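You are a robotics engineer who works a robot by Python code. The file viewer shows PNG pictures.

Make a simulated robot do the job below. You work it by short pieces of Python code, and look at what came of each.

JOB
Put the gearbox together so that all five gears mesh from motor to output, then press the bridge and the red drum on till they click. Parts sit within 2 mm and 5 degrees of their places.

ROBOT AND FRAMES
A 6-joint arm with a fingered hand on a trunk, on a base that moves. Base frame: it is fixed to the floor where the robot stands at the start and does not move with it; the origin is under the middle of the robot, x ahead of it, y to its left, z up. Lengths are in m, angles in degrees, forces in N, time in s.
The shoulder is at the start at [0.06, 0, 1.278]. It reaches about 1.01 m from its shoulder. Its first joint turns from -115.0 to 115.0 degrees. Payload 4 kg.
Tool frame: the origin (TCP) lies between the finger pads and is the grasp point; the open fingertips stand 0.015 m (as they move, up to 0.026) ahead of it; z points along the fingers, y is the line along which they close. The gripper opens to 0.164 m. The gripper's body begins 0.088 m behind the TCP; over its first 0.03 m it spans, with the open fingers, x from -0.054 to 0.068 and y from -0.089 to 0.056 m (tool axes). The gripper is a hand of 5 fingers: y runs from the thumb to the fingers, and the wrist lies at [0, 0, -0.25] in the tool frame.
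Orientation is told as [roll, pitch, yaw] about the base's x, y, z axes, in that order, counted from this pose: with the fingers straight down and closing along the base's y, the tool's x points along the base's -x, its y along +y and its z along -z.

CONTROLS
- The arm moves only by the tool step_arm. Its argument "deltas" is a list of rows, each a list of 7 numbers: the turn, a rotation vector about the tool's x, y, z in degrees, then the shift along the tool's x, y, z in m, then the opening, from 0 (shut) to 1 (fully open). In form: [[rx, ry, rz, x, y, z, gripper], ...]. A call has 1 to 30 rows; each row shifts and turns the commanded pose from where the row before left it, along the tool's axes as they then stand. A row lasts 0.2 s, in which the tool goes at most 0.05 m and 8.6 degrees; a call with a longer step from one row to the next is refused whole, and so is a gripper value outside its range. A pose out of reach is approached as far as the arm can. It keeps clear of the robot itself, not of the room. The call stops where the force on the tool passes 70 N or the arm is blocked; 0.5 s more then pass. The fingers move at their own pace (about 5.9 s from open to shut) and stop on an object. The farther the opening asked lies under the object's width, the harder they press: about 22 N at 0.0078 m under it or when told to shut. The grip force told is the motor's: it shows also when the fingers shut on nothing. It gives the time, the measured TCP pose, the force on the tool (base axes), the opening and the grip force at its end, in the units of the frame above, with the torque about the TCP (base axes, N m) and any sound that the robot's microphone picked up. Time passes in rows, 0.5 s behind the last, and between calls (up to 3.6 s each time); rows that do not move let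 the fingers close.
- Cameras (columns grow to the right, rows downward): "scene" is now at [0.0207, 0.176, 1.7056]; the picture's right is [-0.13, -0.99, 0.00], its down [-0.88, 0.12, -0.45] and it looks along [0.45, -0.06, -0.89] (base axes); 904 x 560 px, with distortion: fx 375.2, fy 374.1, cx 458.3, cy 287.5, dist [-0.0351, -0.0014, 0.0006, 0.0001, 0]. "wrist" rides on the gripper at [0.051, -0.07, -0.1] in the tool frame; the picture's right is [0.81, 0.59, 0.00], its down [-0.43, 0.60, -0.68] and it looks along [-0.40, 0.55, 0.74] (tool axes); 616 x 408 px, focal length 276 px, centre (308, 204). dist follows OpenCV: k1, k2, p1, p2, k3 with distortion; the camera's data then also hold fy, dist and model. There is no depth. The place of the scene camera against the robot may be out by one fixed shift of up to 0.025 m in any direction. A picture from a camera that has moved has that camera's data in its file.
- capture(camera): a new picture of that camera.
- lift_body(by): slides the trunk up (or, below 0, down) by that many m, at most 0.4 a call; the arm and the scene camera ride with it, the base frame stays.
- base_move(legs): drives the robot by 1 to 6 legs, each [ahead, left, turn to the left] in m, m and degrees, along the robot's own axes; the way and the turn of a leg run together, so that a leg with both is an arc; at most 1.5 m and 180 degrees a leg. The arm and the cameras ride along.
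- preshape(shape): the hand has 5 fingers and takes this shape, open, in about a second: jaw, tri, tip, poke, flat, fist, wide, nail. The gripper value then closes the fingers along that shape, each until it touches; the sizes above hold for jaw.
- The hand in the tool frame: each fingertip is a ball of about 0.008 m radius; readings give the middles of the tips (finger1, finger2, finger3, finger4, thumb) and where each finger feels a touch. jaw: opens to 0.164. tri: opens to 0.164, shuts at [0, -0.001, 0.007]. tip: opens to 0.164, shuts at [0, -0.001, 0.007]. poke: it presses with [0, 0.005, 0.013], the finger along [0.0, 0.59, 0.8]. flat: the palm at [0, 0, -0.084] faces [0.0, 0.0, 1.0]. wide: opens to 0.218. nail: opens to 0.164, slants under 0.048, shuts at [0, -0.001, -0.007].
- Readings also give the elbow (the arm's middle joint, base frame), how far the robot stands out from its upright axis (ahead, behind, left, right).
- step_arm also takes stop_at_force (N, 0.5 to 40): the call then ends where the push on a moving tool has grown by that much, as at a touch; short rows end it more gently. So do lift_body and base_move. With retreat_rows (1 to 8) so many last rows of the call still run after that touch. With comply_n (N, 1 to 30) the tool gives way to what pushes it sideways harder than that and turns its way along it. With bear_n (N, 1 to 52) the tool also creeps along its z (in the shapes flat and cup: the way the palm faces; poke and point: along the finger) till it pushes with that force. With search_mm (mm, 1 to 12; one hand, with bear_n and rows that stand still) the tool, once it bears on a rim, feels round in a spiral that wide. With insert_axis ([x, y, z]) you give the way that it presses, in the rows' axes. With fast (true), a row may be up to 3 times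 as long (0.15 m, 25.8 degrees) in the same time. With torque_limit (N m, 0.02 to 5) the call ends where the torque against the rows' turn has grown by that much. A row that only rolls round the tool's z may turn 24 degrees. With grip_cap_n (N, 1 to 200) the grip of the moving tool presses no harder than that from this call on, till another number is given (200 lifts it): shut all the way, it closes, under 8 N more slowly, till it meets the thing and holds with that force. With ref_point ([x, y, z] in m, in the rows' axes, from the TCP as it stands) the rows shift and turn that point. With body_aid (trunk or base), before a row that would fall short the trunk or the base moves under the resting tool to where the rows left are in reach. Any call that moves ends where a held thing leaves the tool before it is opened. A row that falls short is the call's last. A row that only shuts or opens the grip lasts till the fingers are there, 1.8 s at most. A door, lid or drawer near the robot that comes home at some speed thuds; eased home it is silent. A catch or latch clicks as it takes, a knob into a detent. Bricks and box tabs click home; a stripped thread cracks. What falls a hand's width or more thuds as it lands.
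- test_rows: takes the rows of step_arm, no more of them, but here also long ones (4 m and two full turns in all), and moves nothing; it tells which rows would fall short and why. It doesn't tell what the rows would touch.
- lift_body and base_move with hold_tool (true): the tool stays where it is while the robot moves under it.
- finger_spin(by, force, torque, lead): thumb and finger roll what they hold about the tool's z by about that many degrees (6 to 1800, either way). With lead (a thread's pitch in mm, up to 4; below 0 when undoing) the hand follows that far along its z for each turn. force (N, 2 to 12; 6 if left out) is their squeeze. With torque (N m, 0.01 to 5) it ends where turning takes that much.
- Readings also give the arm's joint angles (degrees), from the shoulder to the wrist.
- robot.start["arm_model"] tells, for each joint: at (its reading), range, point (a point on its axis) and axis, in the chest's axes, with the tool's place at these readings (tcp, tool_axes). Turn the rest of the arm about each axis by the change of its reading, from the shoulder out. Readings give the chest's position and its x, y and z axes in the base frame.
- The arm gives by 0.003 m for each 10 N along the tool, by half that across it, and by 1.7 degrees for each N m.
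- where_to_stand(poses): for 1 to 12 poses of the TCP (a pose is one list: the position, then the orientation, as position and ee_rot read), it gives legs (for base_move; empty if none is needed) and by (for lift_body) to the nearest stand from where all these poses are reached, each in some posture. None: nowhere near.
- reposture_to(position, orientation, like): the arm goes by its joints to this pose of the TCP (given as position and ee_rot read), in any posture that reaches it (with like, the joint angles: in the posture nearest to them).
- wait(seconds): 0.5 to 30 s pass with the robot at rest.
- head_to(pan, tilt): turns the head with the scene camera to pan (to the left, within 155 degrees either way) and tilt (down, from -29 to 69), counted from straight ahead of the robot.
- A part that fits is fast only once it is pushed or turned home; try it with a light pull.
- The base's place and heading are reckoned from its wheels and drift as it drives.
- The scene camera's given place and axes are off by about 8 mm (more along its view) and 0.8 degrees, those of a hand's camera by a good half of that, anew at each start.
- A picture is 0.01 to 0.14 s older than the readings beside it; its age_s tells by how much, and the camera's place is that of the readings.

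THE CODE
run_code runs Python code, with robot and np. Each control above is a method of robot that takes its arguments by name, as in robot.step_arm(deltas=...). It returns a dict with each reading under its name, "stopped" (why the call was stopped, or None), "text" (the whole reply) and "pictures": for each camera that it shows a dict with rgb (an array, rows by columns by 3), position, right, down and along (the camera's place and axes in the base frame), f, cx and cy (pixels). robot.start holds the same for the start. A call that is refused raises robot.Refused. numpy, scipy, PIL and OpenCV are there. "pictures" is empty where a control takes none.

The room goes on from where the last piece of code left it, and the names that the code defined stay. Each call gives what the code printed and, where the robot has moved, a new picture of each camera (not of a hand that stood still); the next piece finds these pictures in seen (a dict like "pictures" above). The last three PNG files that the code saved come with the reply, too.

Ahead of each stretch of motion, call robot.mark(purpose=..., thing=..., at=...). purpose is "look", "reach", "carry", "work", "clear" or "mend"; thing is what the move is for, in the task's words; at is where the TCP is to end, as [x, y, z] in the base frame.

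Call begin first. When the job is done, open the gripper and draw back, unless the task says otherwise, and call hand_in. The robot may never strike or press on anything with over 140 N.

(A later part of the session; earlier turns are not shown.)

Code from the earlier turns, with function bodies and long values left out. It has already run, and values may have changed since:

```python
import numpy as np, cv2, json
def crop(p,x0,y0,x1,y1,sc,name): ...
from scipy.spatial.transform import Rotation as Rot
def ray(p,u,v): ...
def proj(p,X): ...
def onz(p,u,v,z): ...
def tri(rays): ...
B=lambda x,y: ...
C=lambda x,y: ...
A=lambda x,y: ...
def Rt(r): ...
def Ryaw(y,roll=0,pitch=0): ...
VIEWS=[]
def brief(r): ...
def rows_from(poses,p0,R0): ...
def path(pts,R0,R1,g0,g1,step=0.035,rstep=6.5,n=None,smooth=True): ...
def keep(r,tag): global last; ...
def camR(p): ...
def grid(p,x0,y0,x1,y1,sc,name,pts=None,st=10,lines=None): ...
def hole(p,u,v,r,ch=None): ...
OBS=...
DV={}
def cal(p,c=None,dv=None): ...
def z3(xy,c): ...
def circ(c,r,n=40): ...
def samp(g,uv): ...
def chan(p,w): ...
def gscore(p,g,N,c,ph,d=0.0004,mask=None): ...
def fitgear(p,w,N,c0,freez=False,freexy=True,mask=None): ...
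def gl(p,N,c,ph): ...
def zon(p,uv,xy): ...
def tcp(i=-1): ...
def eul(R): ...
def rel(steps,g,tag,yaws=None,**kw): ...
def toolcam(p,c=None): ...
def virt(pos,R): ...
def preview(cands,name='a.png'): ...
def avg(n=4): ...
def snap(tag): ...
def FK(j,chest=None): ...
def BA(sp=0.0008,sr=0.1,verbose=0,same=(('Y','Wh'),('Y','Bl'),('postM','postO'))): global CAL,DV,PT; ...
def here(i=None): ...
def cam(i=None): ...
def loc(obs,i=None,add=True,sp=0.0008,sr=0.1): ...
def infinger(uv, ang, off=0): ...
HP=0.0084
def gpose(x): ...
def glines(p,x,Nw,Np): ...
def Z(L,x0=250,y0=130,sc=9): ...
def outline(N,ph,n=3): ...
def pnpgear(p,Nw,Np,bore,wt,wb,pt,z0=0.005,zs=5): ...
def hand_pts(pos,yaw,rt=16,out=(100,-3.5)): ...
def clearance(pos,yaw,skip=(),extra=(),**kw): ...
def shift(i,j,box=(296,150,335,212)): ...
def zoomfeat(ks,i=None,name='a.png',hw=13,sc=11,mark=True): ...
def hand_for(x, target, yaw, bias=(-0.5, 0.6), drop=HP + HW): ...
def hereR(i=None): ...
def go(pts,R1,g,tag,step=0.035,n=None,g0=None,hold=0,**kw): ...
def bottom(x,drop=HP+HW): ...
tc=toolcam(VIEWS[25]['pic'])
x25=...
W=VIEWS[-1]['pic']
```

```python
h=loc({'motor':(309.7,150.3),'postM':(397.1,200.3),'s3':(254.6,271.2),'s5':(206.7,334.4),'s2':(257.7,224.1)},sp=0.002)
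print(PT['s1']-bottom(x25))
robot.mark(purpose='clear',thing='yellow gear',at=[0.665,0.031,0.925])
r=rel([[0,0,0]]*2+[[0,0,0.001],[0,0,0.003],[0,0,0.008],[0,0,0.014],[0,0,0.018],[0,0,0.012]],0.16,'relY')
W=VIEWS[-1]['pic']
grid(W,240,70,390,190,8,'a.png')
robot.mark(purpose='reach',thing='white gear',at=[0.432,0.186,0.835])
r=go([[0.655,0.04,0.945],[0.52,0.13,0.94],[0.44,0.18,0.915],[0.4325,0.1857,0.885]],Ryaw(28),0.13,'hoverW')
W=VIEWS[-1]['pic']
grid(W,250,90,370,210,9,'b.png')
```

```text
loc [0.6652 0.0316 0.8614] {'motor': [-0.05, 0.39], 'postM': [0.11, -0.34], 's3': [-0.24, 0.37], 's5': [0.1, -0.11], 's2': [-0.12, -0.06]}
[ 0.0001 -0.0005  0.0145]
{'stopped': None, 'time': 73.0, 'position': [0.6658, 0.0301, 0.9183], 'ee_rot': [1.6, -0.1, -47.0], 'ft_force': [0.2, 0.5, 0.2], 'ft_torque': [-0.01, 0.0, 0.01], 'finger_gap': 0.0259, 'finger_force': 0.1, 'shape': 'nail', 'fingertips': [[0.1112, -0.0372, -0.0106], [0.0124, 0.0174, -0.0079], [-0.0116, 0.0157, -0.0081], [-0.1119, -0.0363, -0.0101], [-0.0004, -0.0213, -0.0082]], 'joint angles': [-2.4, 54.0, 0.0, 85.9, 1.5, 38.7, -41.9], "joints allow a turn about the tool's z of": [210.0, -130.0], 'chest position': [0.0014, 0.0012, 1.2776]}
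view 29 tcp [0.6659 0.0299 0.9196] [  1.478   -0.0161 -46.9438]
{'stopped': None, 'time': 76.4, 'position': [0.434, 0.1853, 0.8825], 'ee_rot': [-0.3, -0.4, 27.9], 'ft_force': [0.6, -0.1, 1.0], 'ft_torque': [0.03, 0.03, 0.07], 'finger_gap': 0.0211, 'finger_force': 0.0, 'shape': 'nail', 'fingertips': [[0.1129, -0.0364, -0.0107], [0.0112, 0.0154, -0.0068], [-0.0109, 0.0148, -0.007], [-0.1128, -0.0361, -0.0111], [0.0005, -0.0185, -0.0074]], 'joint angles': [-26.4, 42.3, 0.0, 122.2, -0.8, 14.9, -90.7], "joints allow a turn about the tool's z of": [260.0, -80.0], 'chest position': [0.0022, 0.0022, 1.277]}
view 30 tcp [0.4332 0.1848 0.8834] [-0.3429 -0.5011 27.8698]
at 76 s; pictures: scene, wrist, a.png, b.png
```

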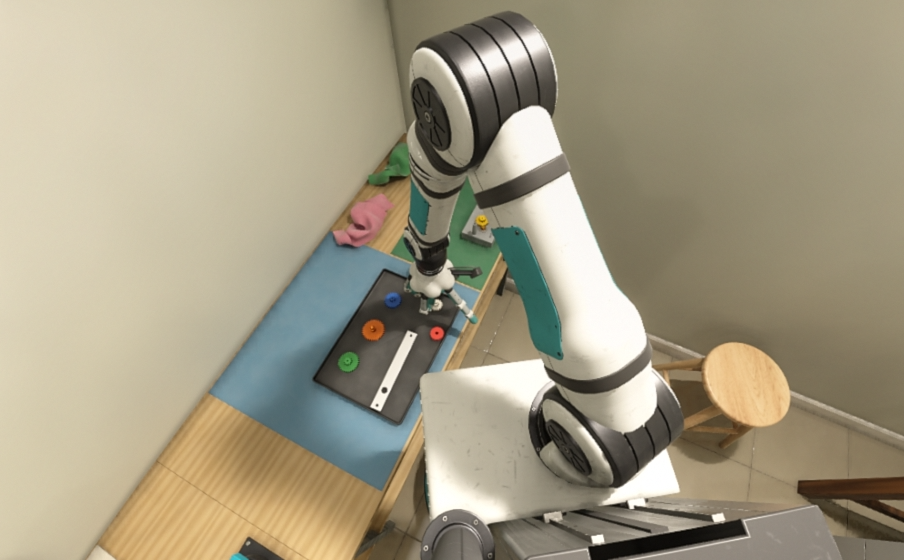

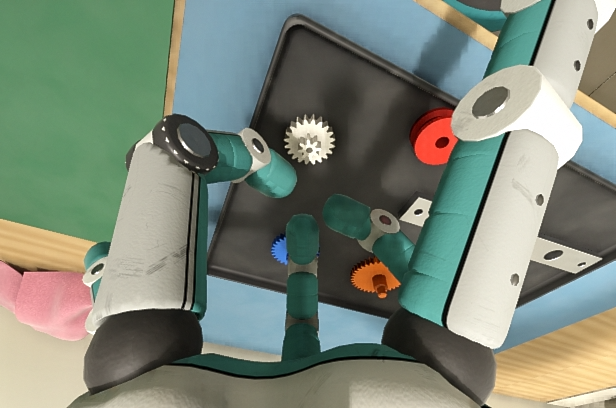

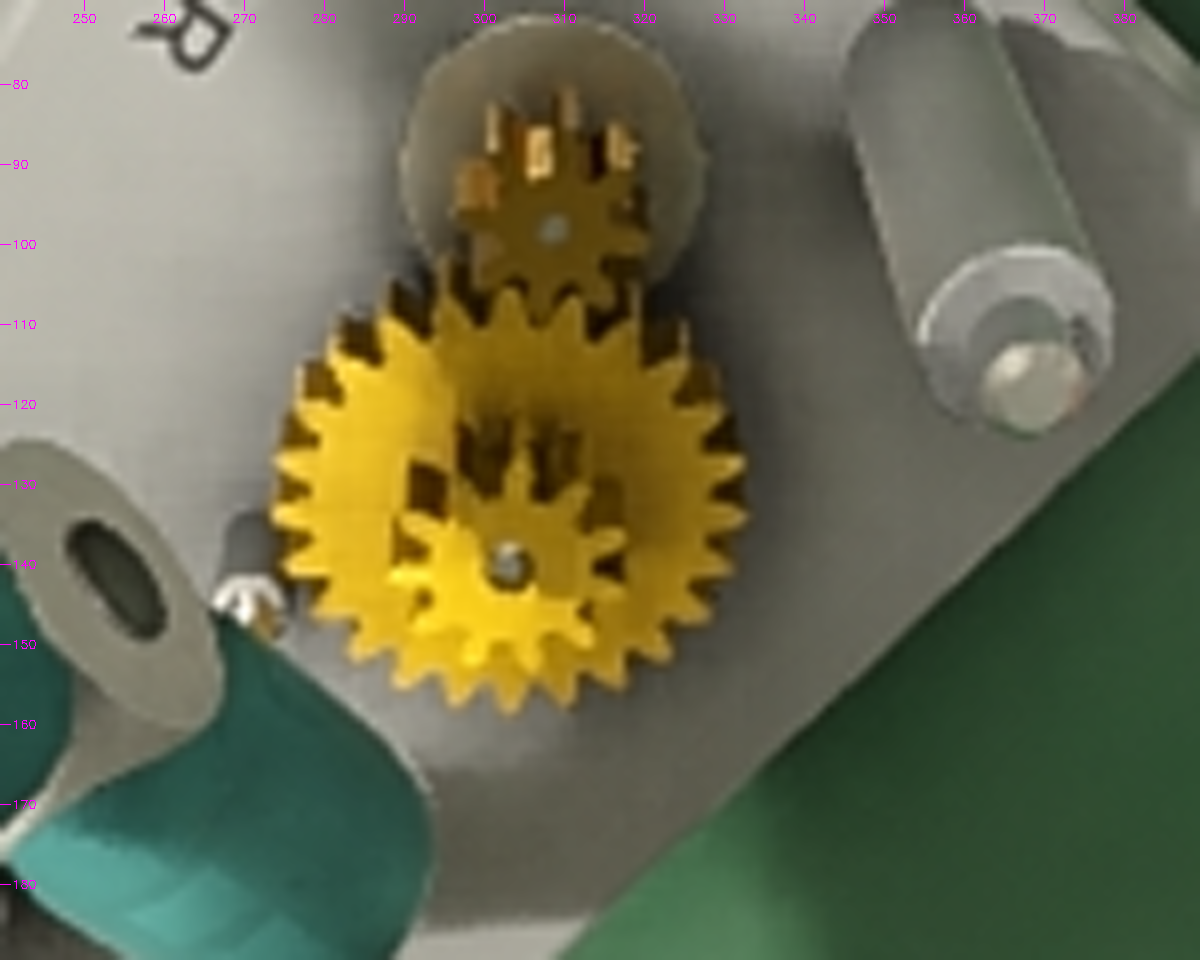

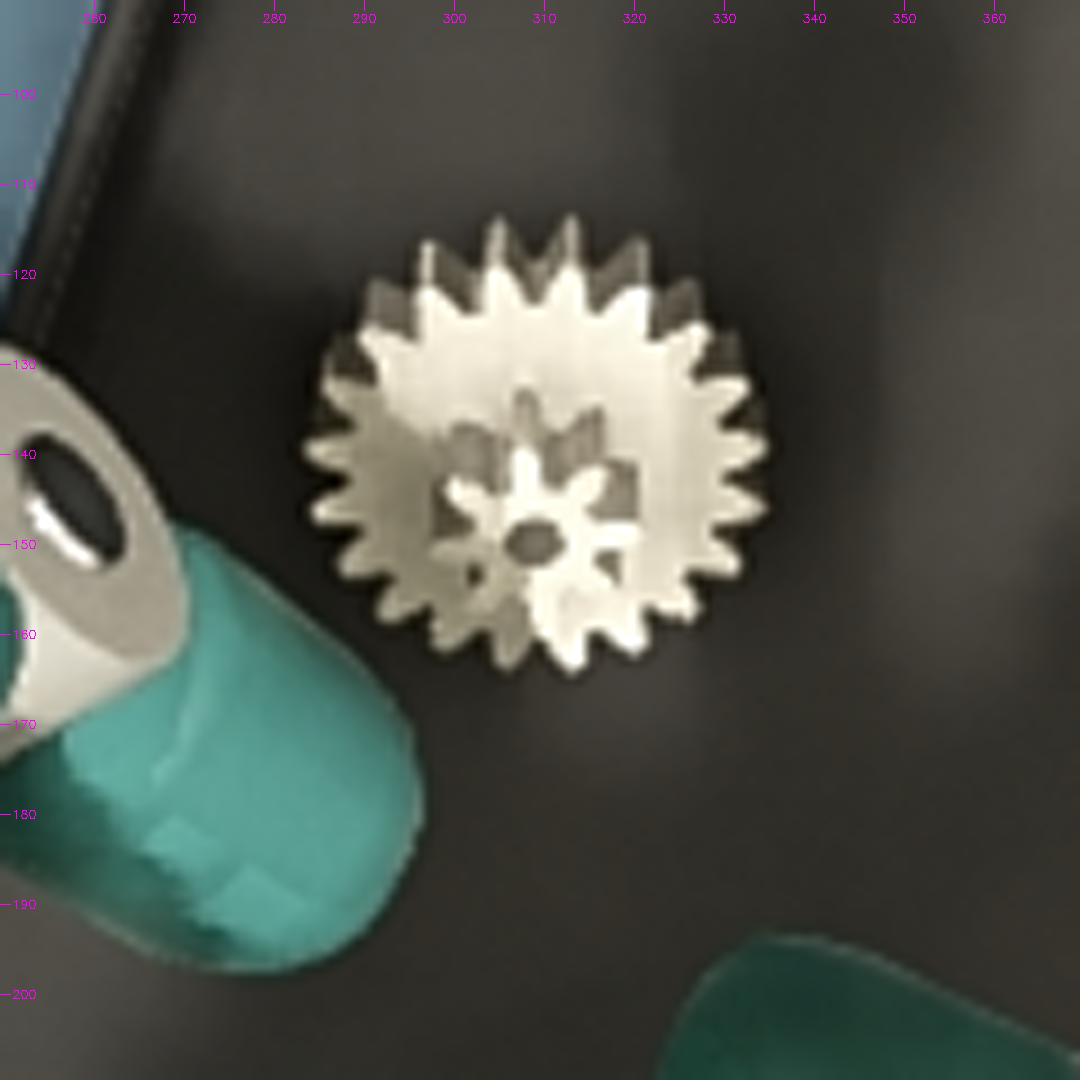

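```python
W30=VIEWS[30]['pic']
loc({'motor':(308.6,98.1),'postM':(368.7,118.4),'s1':(303,140.0)},i=29,sp=0.002)
h=loc({'Wh':hole(W30,309,149.8,4),'Rd':hole(W30,442,143,9,ch=0),'b1':hole(W30,420,212,6)})
BA(sp=0.001,verbose=2)
print(here(),PT['Wh']-here())
p=cam(29)
print('Y wheel',fitgear(p,(1,0,-1),24,PT['s1']-[0,0,0.008]),'pinion',fitgear(p,(1,0,0),11,PT['s1']+[0,0,0.0004]))
p=cam(30)
for N in(19,20,21): print(N,fitgear(p,(1,0,0),N,PT['Wh']-[0,0,HP],freez=True))
for N in(8,9): print(N,fitgear(p,(1,0,0),N,PT['Wh']))
grid(W30,330,230,430,320,10,'a.png')
grid(W30,500,210,616,300,9,'b.png')
for uv in[(296,16),(207,272)]: print('tray corner',onz(p,*uv,0.832))
```

```text
loc [0.6648 0.0313 0.9176] {'motor': [0.04, 0.17], 'postM': [0.06, 0.04], 's1': [-0.1, -0.26]}
(309, 149.8) [308.34 150.39] size 7.333333333333333 7.333333333333333
(442, 143) [441.84 142.02] size 13.833333333333334 11.333333333333334
(420, 212) [417.85 211.44] size 8.666666666666666 5.333333333333333
loc [0.4343 0.1847 0.8825] {'Wh': [0.0, -0.06], 'Rd': [-0.3, 0.07], 'b1': [0.29, 0.17]}
29 [ 0.03 -0.02 -0.04] [-0.61  0.74 -1.48] {'postM': [-0.0, 0.1], 's1': [-0.1, -0.3], 'motor': [0.1, 0.1]}
30 [-0.01  0.05  0.  ] [ 0.67  0.17 -1.  ] {'Wh': [0.0, -0.0], 'Rd': [-0.1, 0.1], 'b1': [0.1, -0.0]}
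cost 48.1 rot [ 0.0306 -0.1424 -0.429 ] t [ 2.8849  0.1768 -8.1338] f -0.0008
[0.4339 0.185  0.8824] [-0.0024  0.     -0.0416]
Y wheel (array([0.6643, 0.0307, 0.8596]), np.float64(6.612358560310216), np.float64(16.925113264415913)) pinion (array([0.6645, 0.0307, 0.868 ]), np.float64(18.183466694986848), np.float64(20.683951475875105))
19 (array([0.4296, 0.1824, 0.837 ]), np.float64(12.559248407619247), np.float64(22.86065909963559))
20 (array([0.4308, 0.1835, 0.8344]), np.float64(2.0226538389821043), np.float64(37.06108713571073))
21 (array([0.4319, 0.1831, 0.8346]), np.float64(9.765023694445427), np.float64(22.77525215902908))
8 (array([0.431 , 0.1847, 0.8408]), np.float64(44.09598803337103), np.float64(24.511074370491247))
9 (array([0.4314, 0.1856, 0.8408]), np.float64(26.198418505781994), np.float64(15.384876898353975))
tray corner [0.4281 0.1169 0.832 ]
tray corner [0.5528 0.3177 0.832 ]
at 76 s; pictures: a.png, b.png
```

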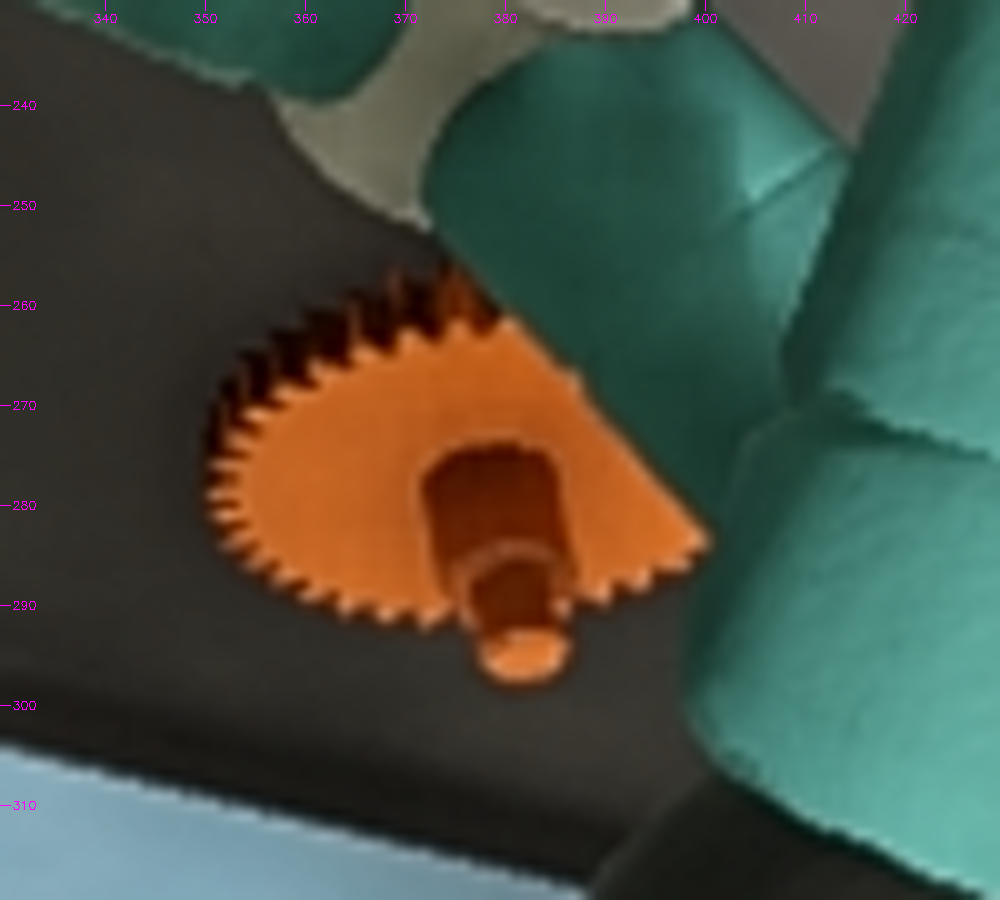

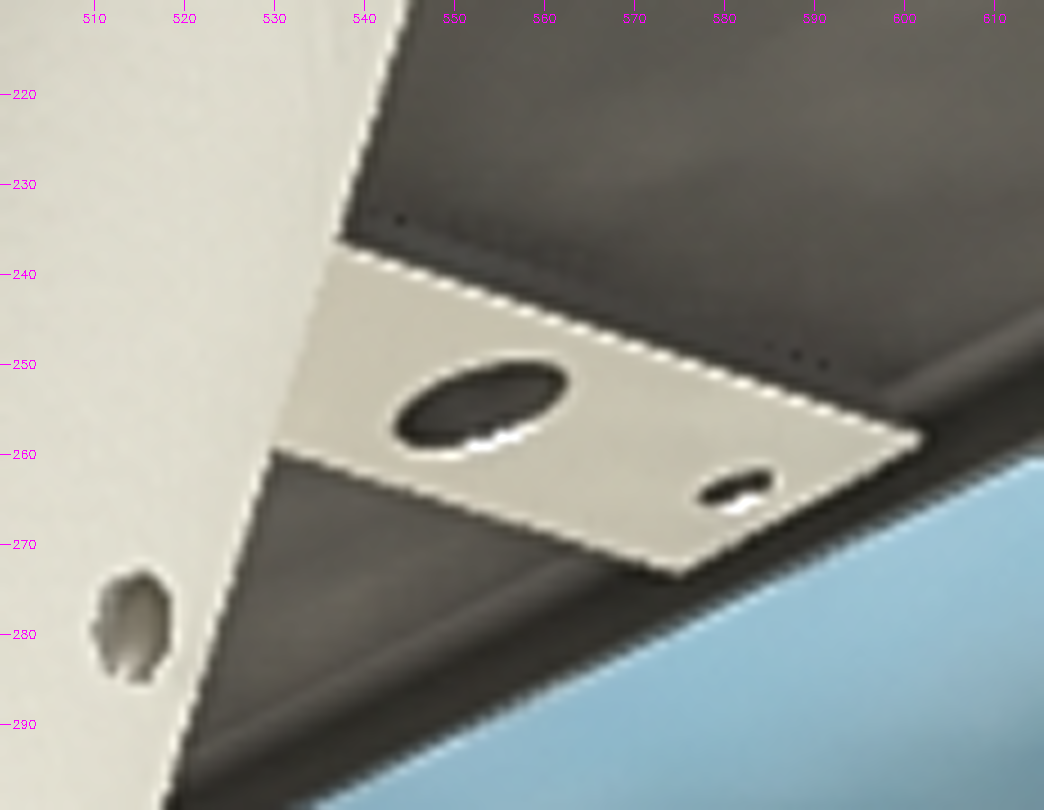

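```python
OBS['Wh'][30]=(309.0,149.7)
BA(sp=0.001)
ZT=PT['Y3'][2]-here(21)[2]
OFF=onz(toolcam(W),303.3,201.5,ZT);print(OFF)
def Rz(y): return Rot.from_euler('z',y,degrees=True).as_matrix()
q=PT['Wh']-Rz(28)@OFF+[0,0,0.009]
r=go([q+[0,0,0.012],q],Ryaw(28),0.13,'lowW',n=6)
W=VIEWS[-1]['pic']
grid(W,250,130,370,250,9,'b.png',pts=proj(cam(),PT['Wh']))
```

```text
cost 49.0 rot [ 0.0557 -0.1345 -0.4733] t [ 2.8761  0.243  -8.1665] f -0.0015
[-0.0012 -0.0008  0.0065]
{'stopped': None, 'time': 78.0, 'position': [0.4305, 0.187, 0.844], 'ee_rot': [0.0, 0.0, 28.3], 'ft_force': [-0.4, 0.9, -0.4], 'ft_torque': [-0.02, -0.01, 0.02], 'finger_gap': 0.0211, 'finger_force': 0.0, 'shape': 'nail', 'fingertips': [[0.1129, -0.0364, -0.0107], [0.0112, 0.0154, -0.0068], [-0.0109, 0.0148, -0.007], [-0.1128, -0.0361, -0.0111], [0.0005, -0.0185, -0.0074]], 'joint angles': [-26.5, 48.8, 0.0, 119.3, 0.5, 11.7, -92.3], "joints allow a turn about the tool's z of": [260.0, -80.0], 'chest position': [0.002, 0.0021, 1.277]}
view 31 tcp [0.4314 0.1857 0.8423] [-0.0612  0.0446 28.2999]
at 78 s; pictures: scene, wrist, b.png
```

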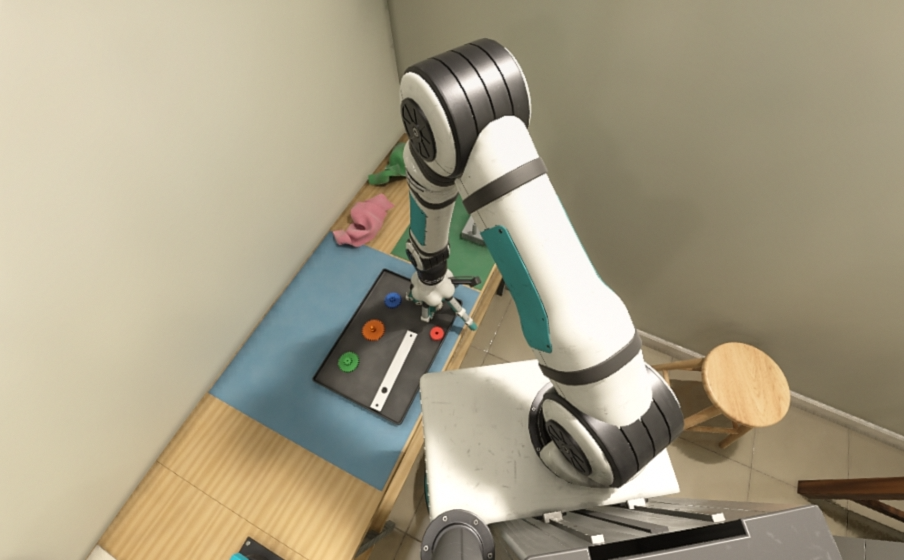

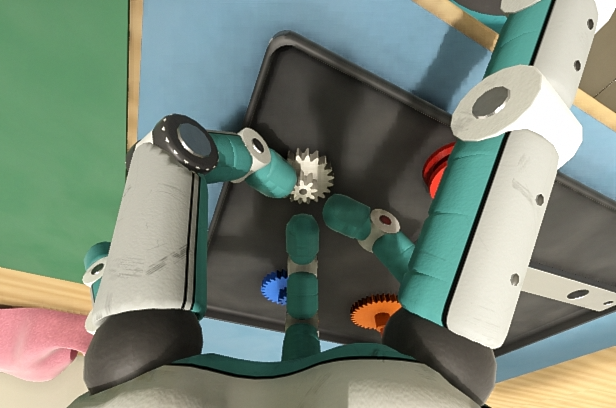

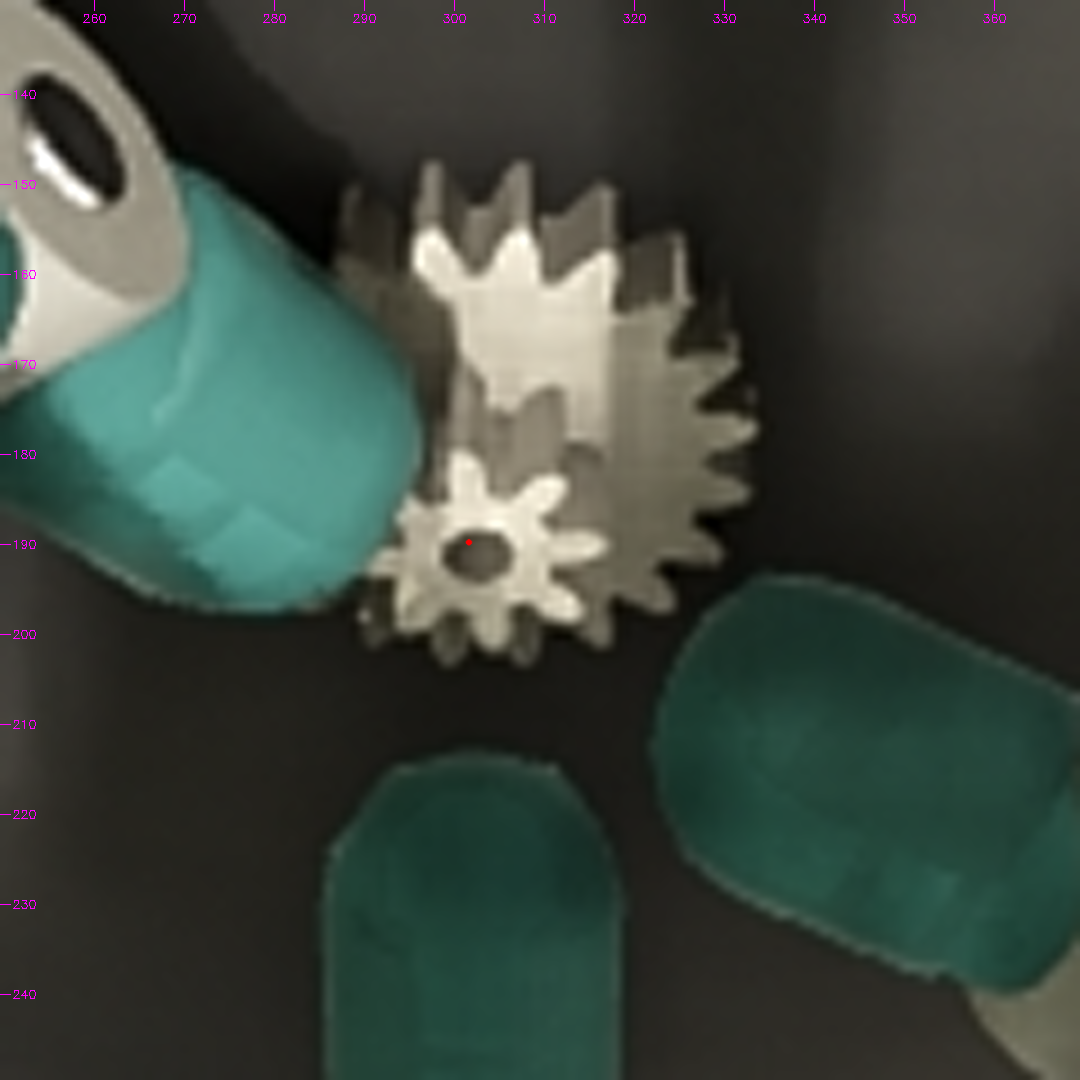

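```python
def touchgrip(key,yaw,g,tag,extra=(0,0)):
    d=PT[key]-Rz(yaw)@(OFF+[extra[0],extra[1],0])-here();print('d',d)
    n=max(0,int((-d[2]-0.006)/0.001))
    r=rel([[d[0]/2,d[1]/2,-0.002]]*2+[[0,0,-0.001]]*n+[[0,0,-0.0006]]*10,g,'touch'+tag,stop_at_force=2.5)
    return r
h=loc({'Wh':(302.6,191.2)})
r=touchgrip('Wh',28,0.13,'W',extra=(0,0.0007))
W=VIEWS[-1]['pic']
grid(W,250,130,370,250,9,'a.png')
tt=[t for t in r.get('touch',[]) if t]
if r['stopped'] and tt and min(t[2] for t in tt)>-0.003:
    r=rel([[0,0,0]]*8,[0.13]*2+[0.0]*6,'gripW',grip_cap_n=5,bear_n=3)
    W=VIEWS[-1]['pic']
    grid(W,250,130,370,250,9,'b.png')
```

```text
loc [0.4313 0.1857 0.8427] {'Wh': [-0.01, -0.01]}
d [ 0.001  -0.0001 -0.0084]
{'stopped': "stopped in row 11: the force on the tool changed by as much as was asked; the commanded pose now lies on the row's line, as far along as the tool got", 'time': 80.7, 'position': [0.4319, 0.1849, 0.8338], 'ee_rot': [0.0, -0.1, 28.3], 'ft_force': [0.0, 0.3, 0.0], 'ft_torque': [0.05, 0.0, -0.01], 'finger_gap': 0.0211, 'finger_force': 0.1, 'shape': 'nail', 'fingertips': [[0.1129, -0.0364, -0.0107], [0.0112, 0.0154, -0.0068], [-0.0109, 0.0148, -0.007], [-0.1128, -0.0361, -0.0111], [0.0005, -0.0185, -0.0074]], 'joint angles': [-26.4, 50.2, 0.0, 118.5, 0.5, 11.1, -92.4], "joints allow a turn about the tool's z of": [260.0, -80.0], 'chest position': [0.002, 0.0021, 1.277], 'stopped in row 11': "the force on the tool changed by as much as was asked; the commanded pose now lies on the row's line, as far along as the tool got"}
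view 32 tcp [0.4315 0.1857 0.8336] [-0.1273 -0.049  28.3052]
at 81 s; pictures: scene, wrist, a.png
```

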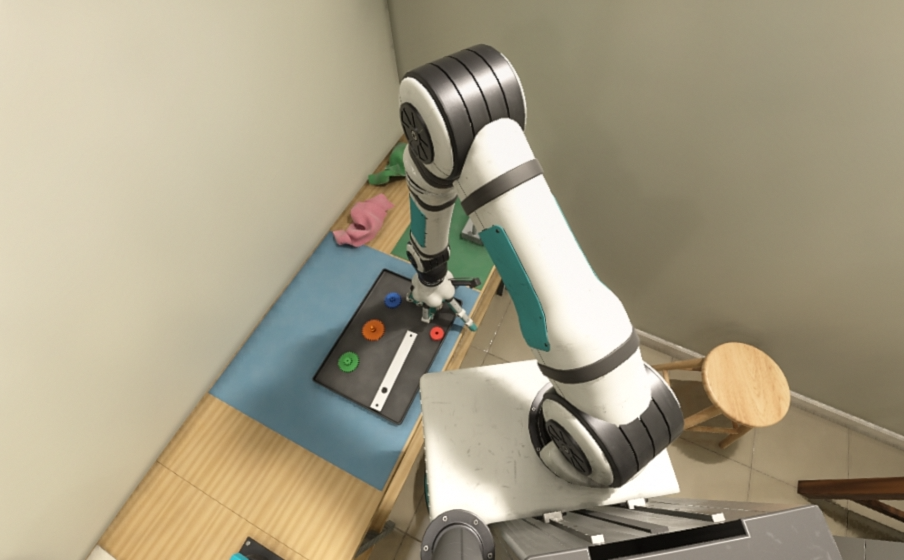

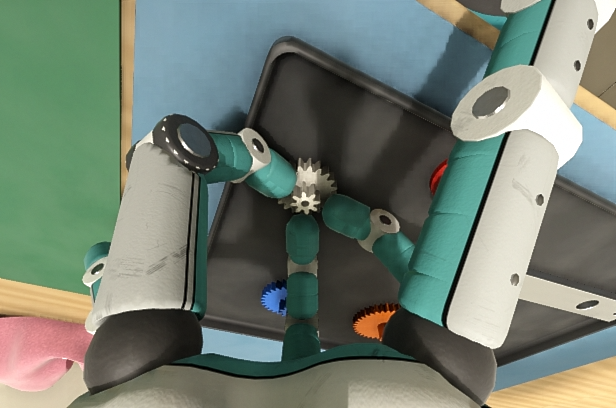

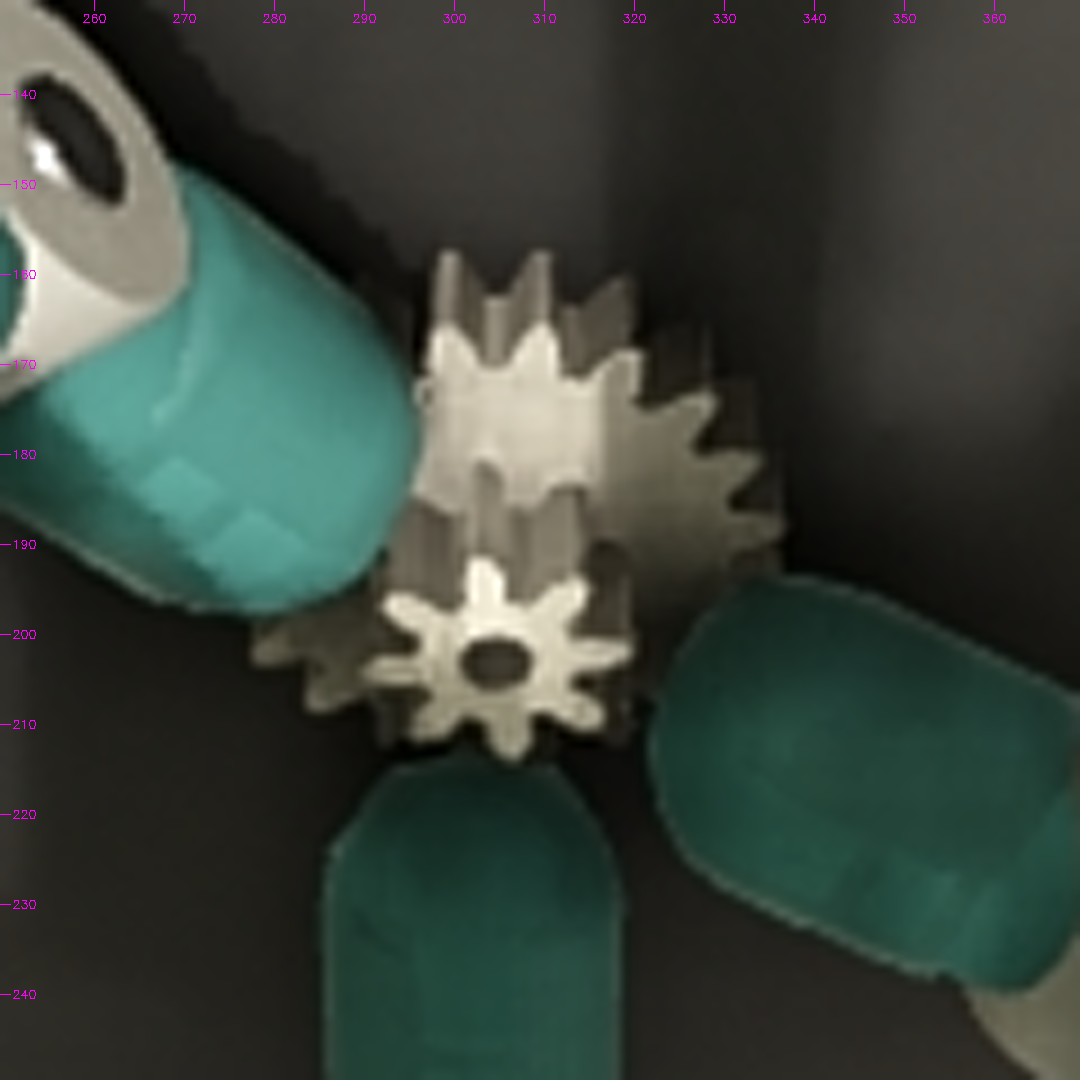

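```python
r=rel([[0,0,0]]*8,[0.13]*2+[0.0]*6,'gripW',grip_cap_n=5,bear_n=3)
W=VIEWS[-1]['pic']
grid(W,250,130,370,250,9,'a.png')
robot.mark(purpose='carry',thing='white gear',at=[0.675,0.011,0.869])
if 0.009<r['finger_gap']<0.017:
    r=rel([[0,0,0.001],[0,0,0.002],[0,0,0.004],[0,0,0.005],[0,0,0.004]],0.0,'liftW')
    W=VIEWS[-1]['pic']
    grid(W,250,130,370,250,9,'b.png')
```

```text
{'stopped': None, 'time': 83.5, 'position': [0.4323, 0.1878, 0.8323], 'ee_rot': [0.1, -0.1, 28.3], 'ft_force': [0.1, 0.5, 2.9], 'mean force': [-0.05, -0.26, 2.64], 'ft_torque': [0.0, 0.0, 0.0], 'finger_gap': 0.0122, 'finger_force': 5.1, 'shape': 'nail', 'fingertips': [[0.0937, -0.0311, 0.0012], [0.0074, 0.0118, -0.0085], [-0.0072, 0.0096, -0.0083], [-0.0945, -0.0312, 0.0027], [0.0002, -0.014, -0.0083]], 'touch': [None, [0.0052, 0.0073, -0.0056], [-0.0012, 0.0061, -0.0082], None, [-0.0007, -0.0099, -0.0064]], 'joint angles': [-26.5, 50.4, 0.0, 118.4, 0.5, 11.1, -92.4], "joints allow a turn about the tool's z of": [260.0, -80.0], 'chest position': [0.0019, 0.002, 1.277]}
view 33 tcp [0.4325 0.1854 0.8334] [ 0.0026 -0.0375 28.3631]
{'stopped': None, 'time': 84.8, 'position': [0.4324, 0.1861, 0.8485], 'ee_rot': [0.0, -0.1, 28.3], 'ft_force': [-0.1, -0.3, -0.1], 'ft_torque': [0.0, 0.01, -0.02], 'finger_gap': 0.0116, 'finger_force': 5.3, 'shape': 'nail', 'fingertips': [[0.0935, -0.0296, 0.0026], [0.0084, 0.0097, -0.008], [-0.0072, 0.0096, -0.0083], [-0.0945, -0.0312, 0.0027], [0.0002, -0.014, -0.0083]], 'touch': [None, [0.0049, 0.005, -0.0061], [-0.0014, 0.0044, -0.0076], None, [-0.0003, -0.008, -0.0072]], 'joint angles': [-26.5, 47.9, 0.0, 119.6, 0.4, 12.2, -92.3], "joints allow a turn about the tool's z of": [260.0, -80.0], 'chest position': [0.0019, 0.002, 1.277]}
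view 34 tcp [0.4319 0.1863 0.8474] [ 0.0102 -0.1735 28.2722]
at 85 s; pictures: scene, wrist, a.png, b.png
```

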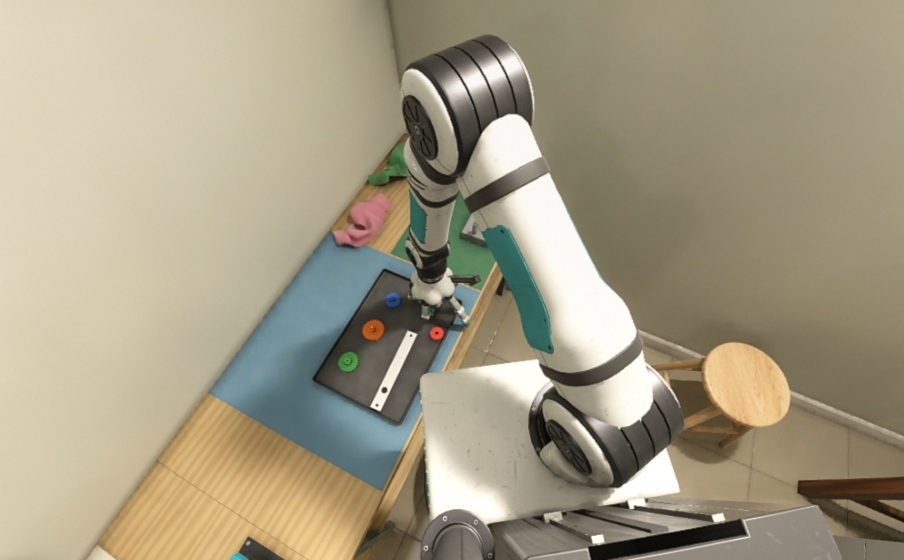

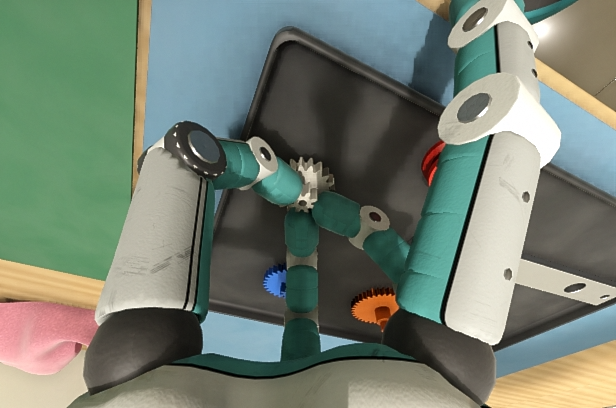

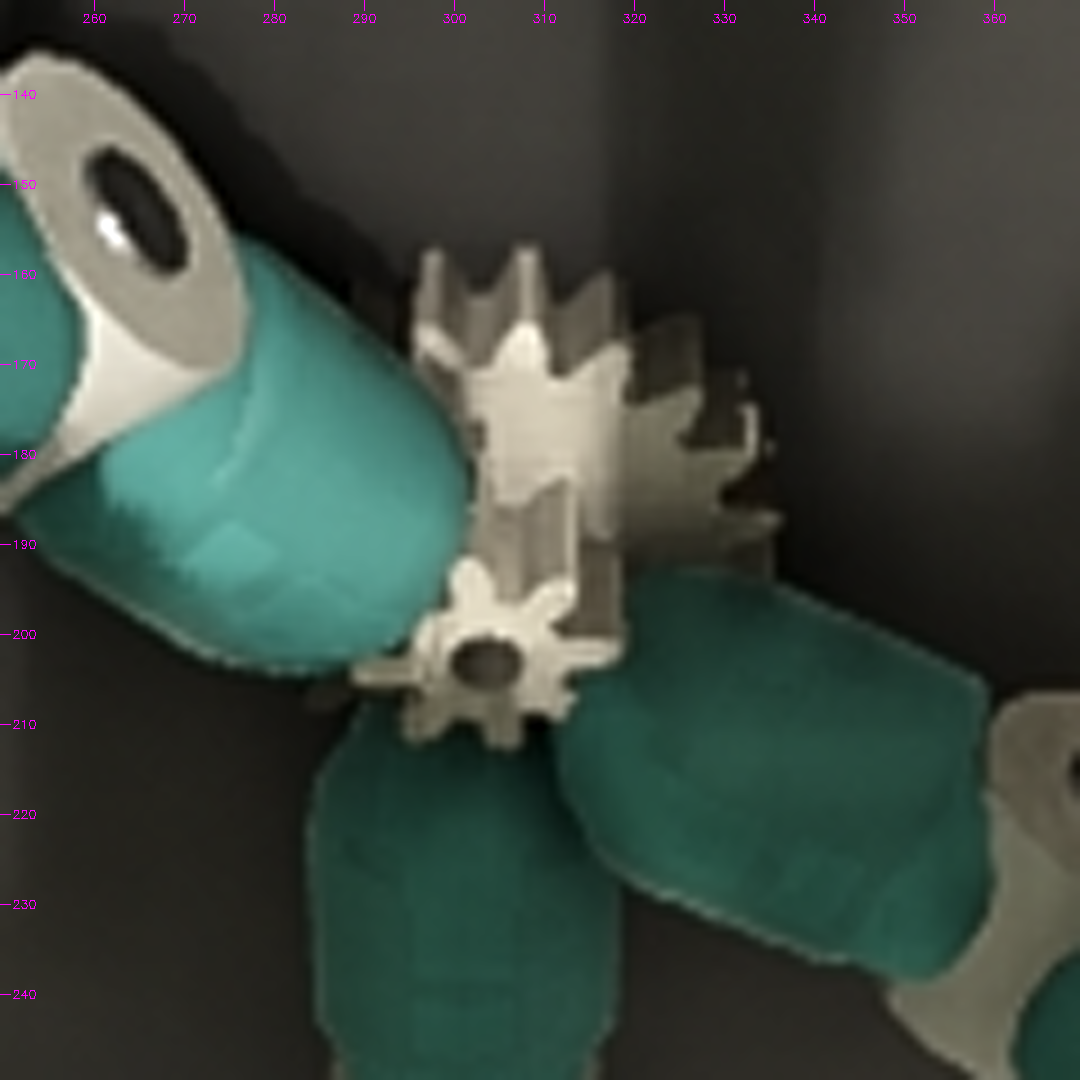

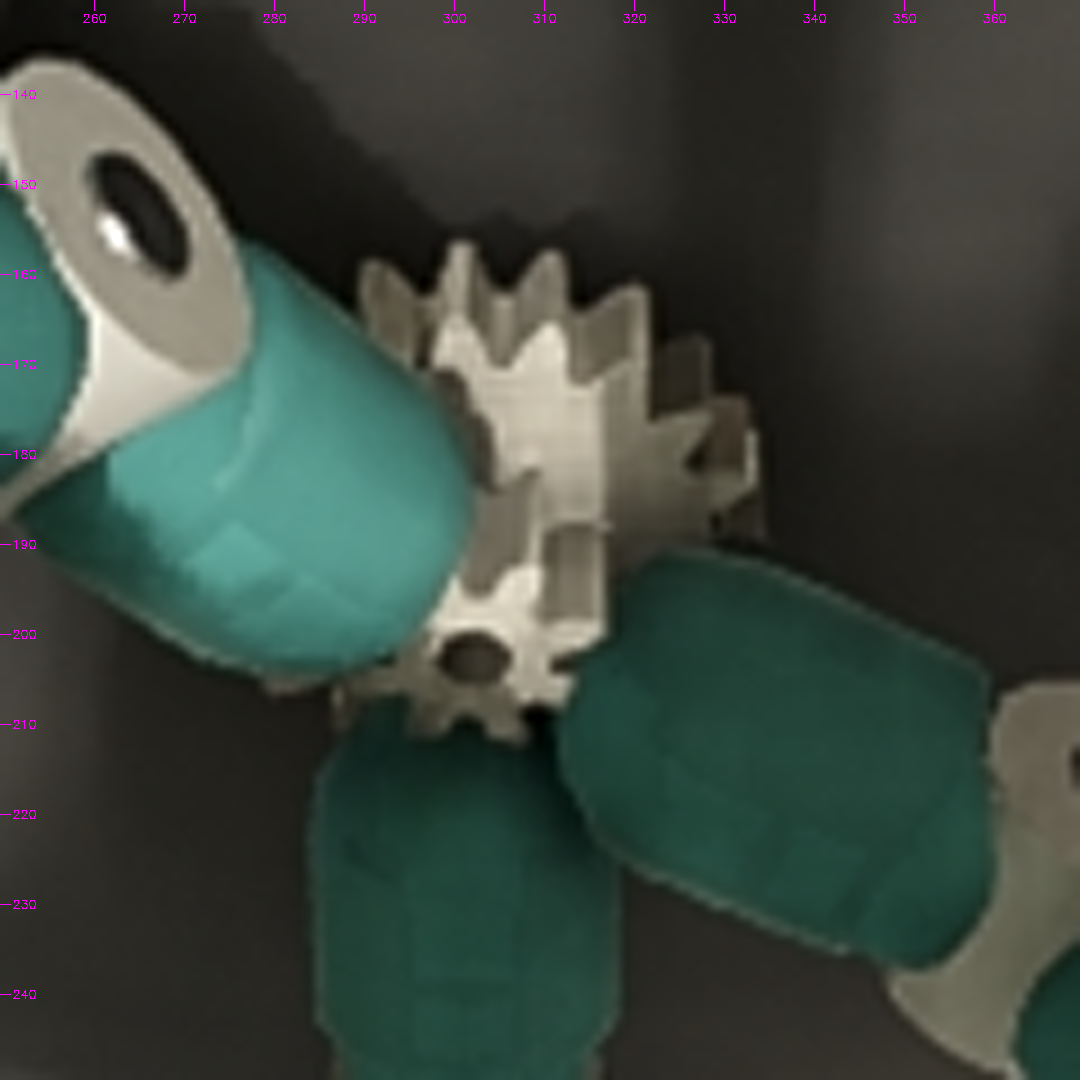

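```python
tc=toolcam(VIEWS[32]['pic'])
x32=pnpgear(tc,20,8,Z([(496,664)])[0],Z([(445,323),(543,322),(635,350),(713,393),(762,455),(785,524),(252,660),(308,712)]),Z([(450,250),(540,250),(625,277)]),Z([(482,557),(583,578),(633,648),(602,724),(514,760),(414,740),(362,672),(385,598)]),z0=0.007)
tc=toolcam(VIEWS[34]['pic'])
x34=pnpgear(tc,20,8,Z([(475,657)])[0],Z([(455,315),(553,323),(642,358),(712,412),(752,482),(265,688)]),Z([(370,260),(462,240),(552,250),(637,285),(706,337),(748,400)]),Z([(532,563),(605,626),(340,690)]),z0=x32[2]*1e-3,zs=0.5)
grid(tc,250,130,370,250,9,'b.png',lines=glines(tc,x34,20,8))
def need_phase(ka,kb,Np,php,Nw):
    d=PT[kb]-PT[ka];a=np.degrees(np.arctan2(d[1],d[0]))
    e=(php-a+180/Np)%(360/Np)-180/Np
    return (a+180-e*Np/Nw+180/Nw)%(360/Nw)
ph=need_phase('s1','s2',11,18.3,20);print(ph,[round((ph-x34[5])%18+18*k,1) for k in range(-2,3)], (x25[6]-46.9)%(360/11))
```

```text
pose [-1.71 -0.35  7.66 -0.16 -0.31  9.89 15.95] rms 0.26
pose [ -0.94  -1.37   7.66  -0.82   0.44   3.35 -16.84] rms 0.35
11.76624827615042 [np.float64(-27.6), np.float64(-9.6), np.float64(8.4), np.float64(26.4), np.float64(44.4)] 19.052643625196325
at 85 s; pictures: b.png
```

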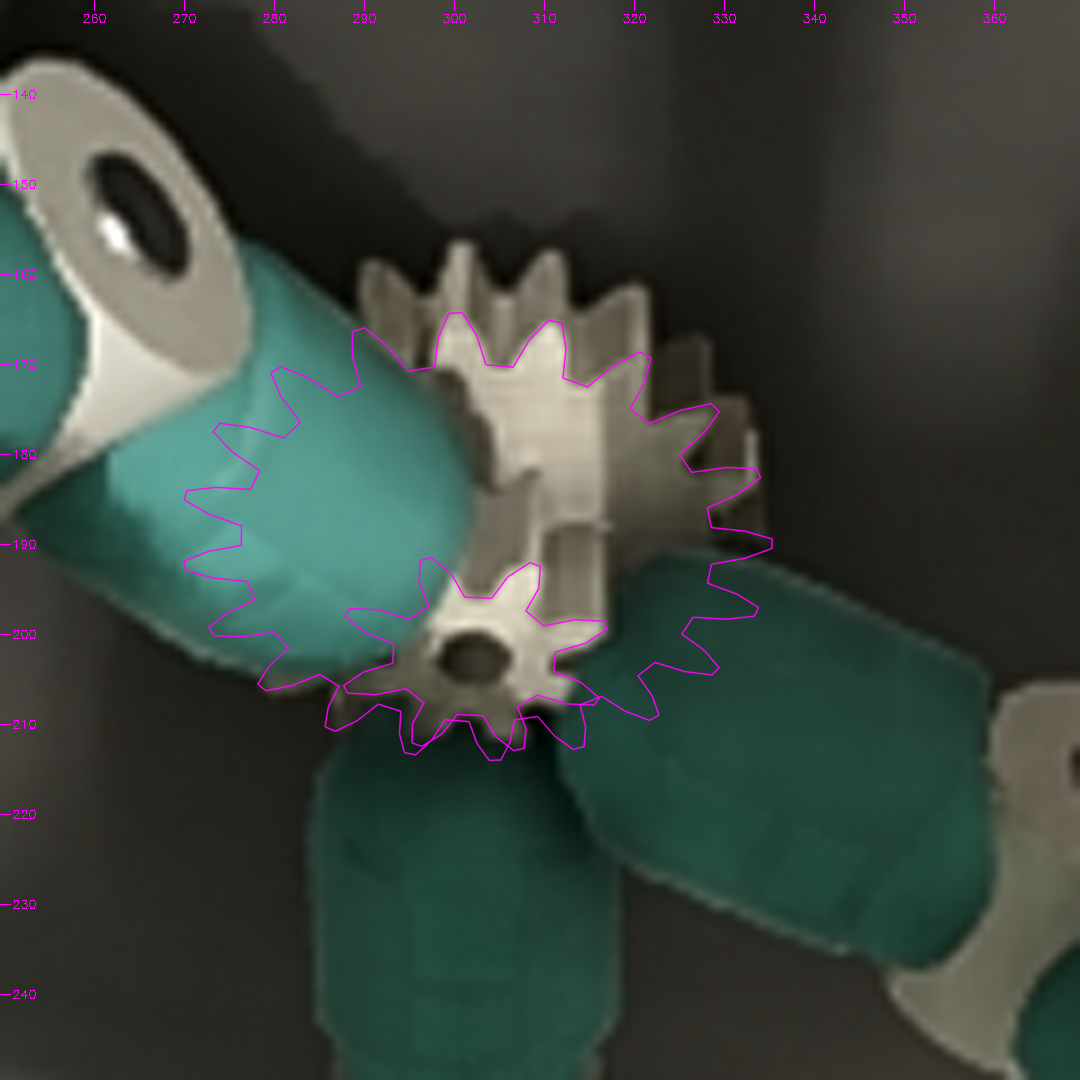

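```python
def guessDV(): 
    i=len(VIEWS)-1;T=tcp(i)
    DV[i]=np.r_[Rot.from_matrix(Rt({'ee_rot':VIEWS[i]['rot']})@T[1].T).as_rotvec()/2,(VIEWS[i]['pos']-T[0])/2]
q,Q=hand_for(x34,PT['s2']+[0,0,0.040],26.4,bias=(-0.3,0.1));print(q,eul(Q))
r=go([[0.44,0.183,0.868],[0.52,0.15,0.89],[0.58,0.105,0.928],[0.64,0.045,0.928],q],Q,0.0,'overS2',step=0.026)
W=VIEWS[-1]['pic']
grid(W,250,130,370,250,9,'b.png',lines=glines(toolcam(W),x34,20,8))
zoomfeat(['motor','postM','s1','s2','s3','s4','s5','postO'])
```

```text
[0.6752 0.0119 0.9224] [ 0.5162 -0.338  26.3985]
{'stopped': None, 'time': 88.6, 'position': [0.6744, 0.0108, 0.9202], 'ee_rot': [0.7, 0.0, 26.4], 'ft_force': [0.5, -0.1, -0.3], 'ft_torque': [-0.01, 0.0, -0.01], 'finger_gap': 0.0106, 'finger_force': 4.6, 'shape': 'nail', 'fingertips': [[0.0935, -0.0296, 0.0026], [0.0084, 0.0097, -0.008], [-0.0072, 0.0096, -0.0083], [-0.0945, -0.0312, 0.0027], [-0.0002, -0.0147, -0.0071]], 'touch': [None, [0.005, 0.0047, -0.0071], [-0.0021, 0.005, -0.0074], None, [0.0001, -0.0075, -0.0074]], 'joint angles': [-0.6, 55.6, 0.0, 82.2, 1.2, 42.4, -116.6], "joints allow a turn about the tool's z of": [290.0, -50.0], 'chest position': [0.0026, 0.0007, 1.2778]}
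view 35 tcp [0.6752 0.0108 0.9193] [ 0.8272 -0.0365 26.4587]
motor pred 358.36 154.39 origin 345 141
postM pred 383.8 219.97 origin 370 206
s1 pred 324.08 163.8 origin 311 150
s2 pred 302.99 147.01 origin 289 134
s3 pred 253.96 159.62 origin 240 146
s4 pred 211.74 131.23 origin 198 118
s5 pred 146.77 147.52 origin 133 134
postO pred 62.21 122.93 origin 49 109
at 89 s; pictures: scene, wrist, b.png, a.png
```

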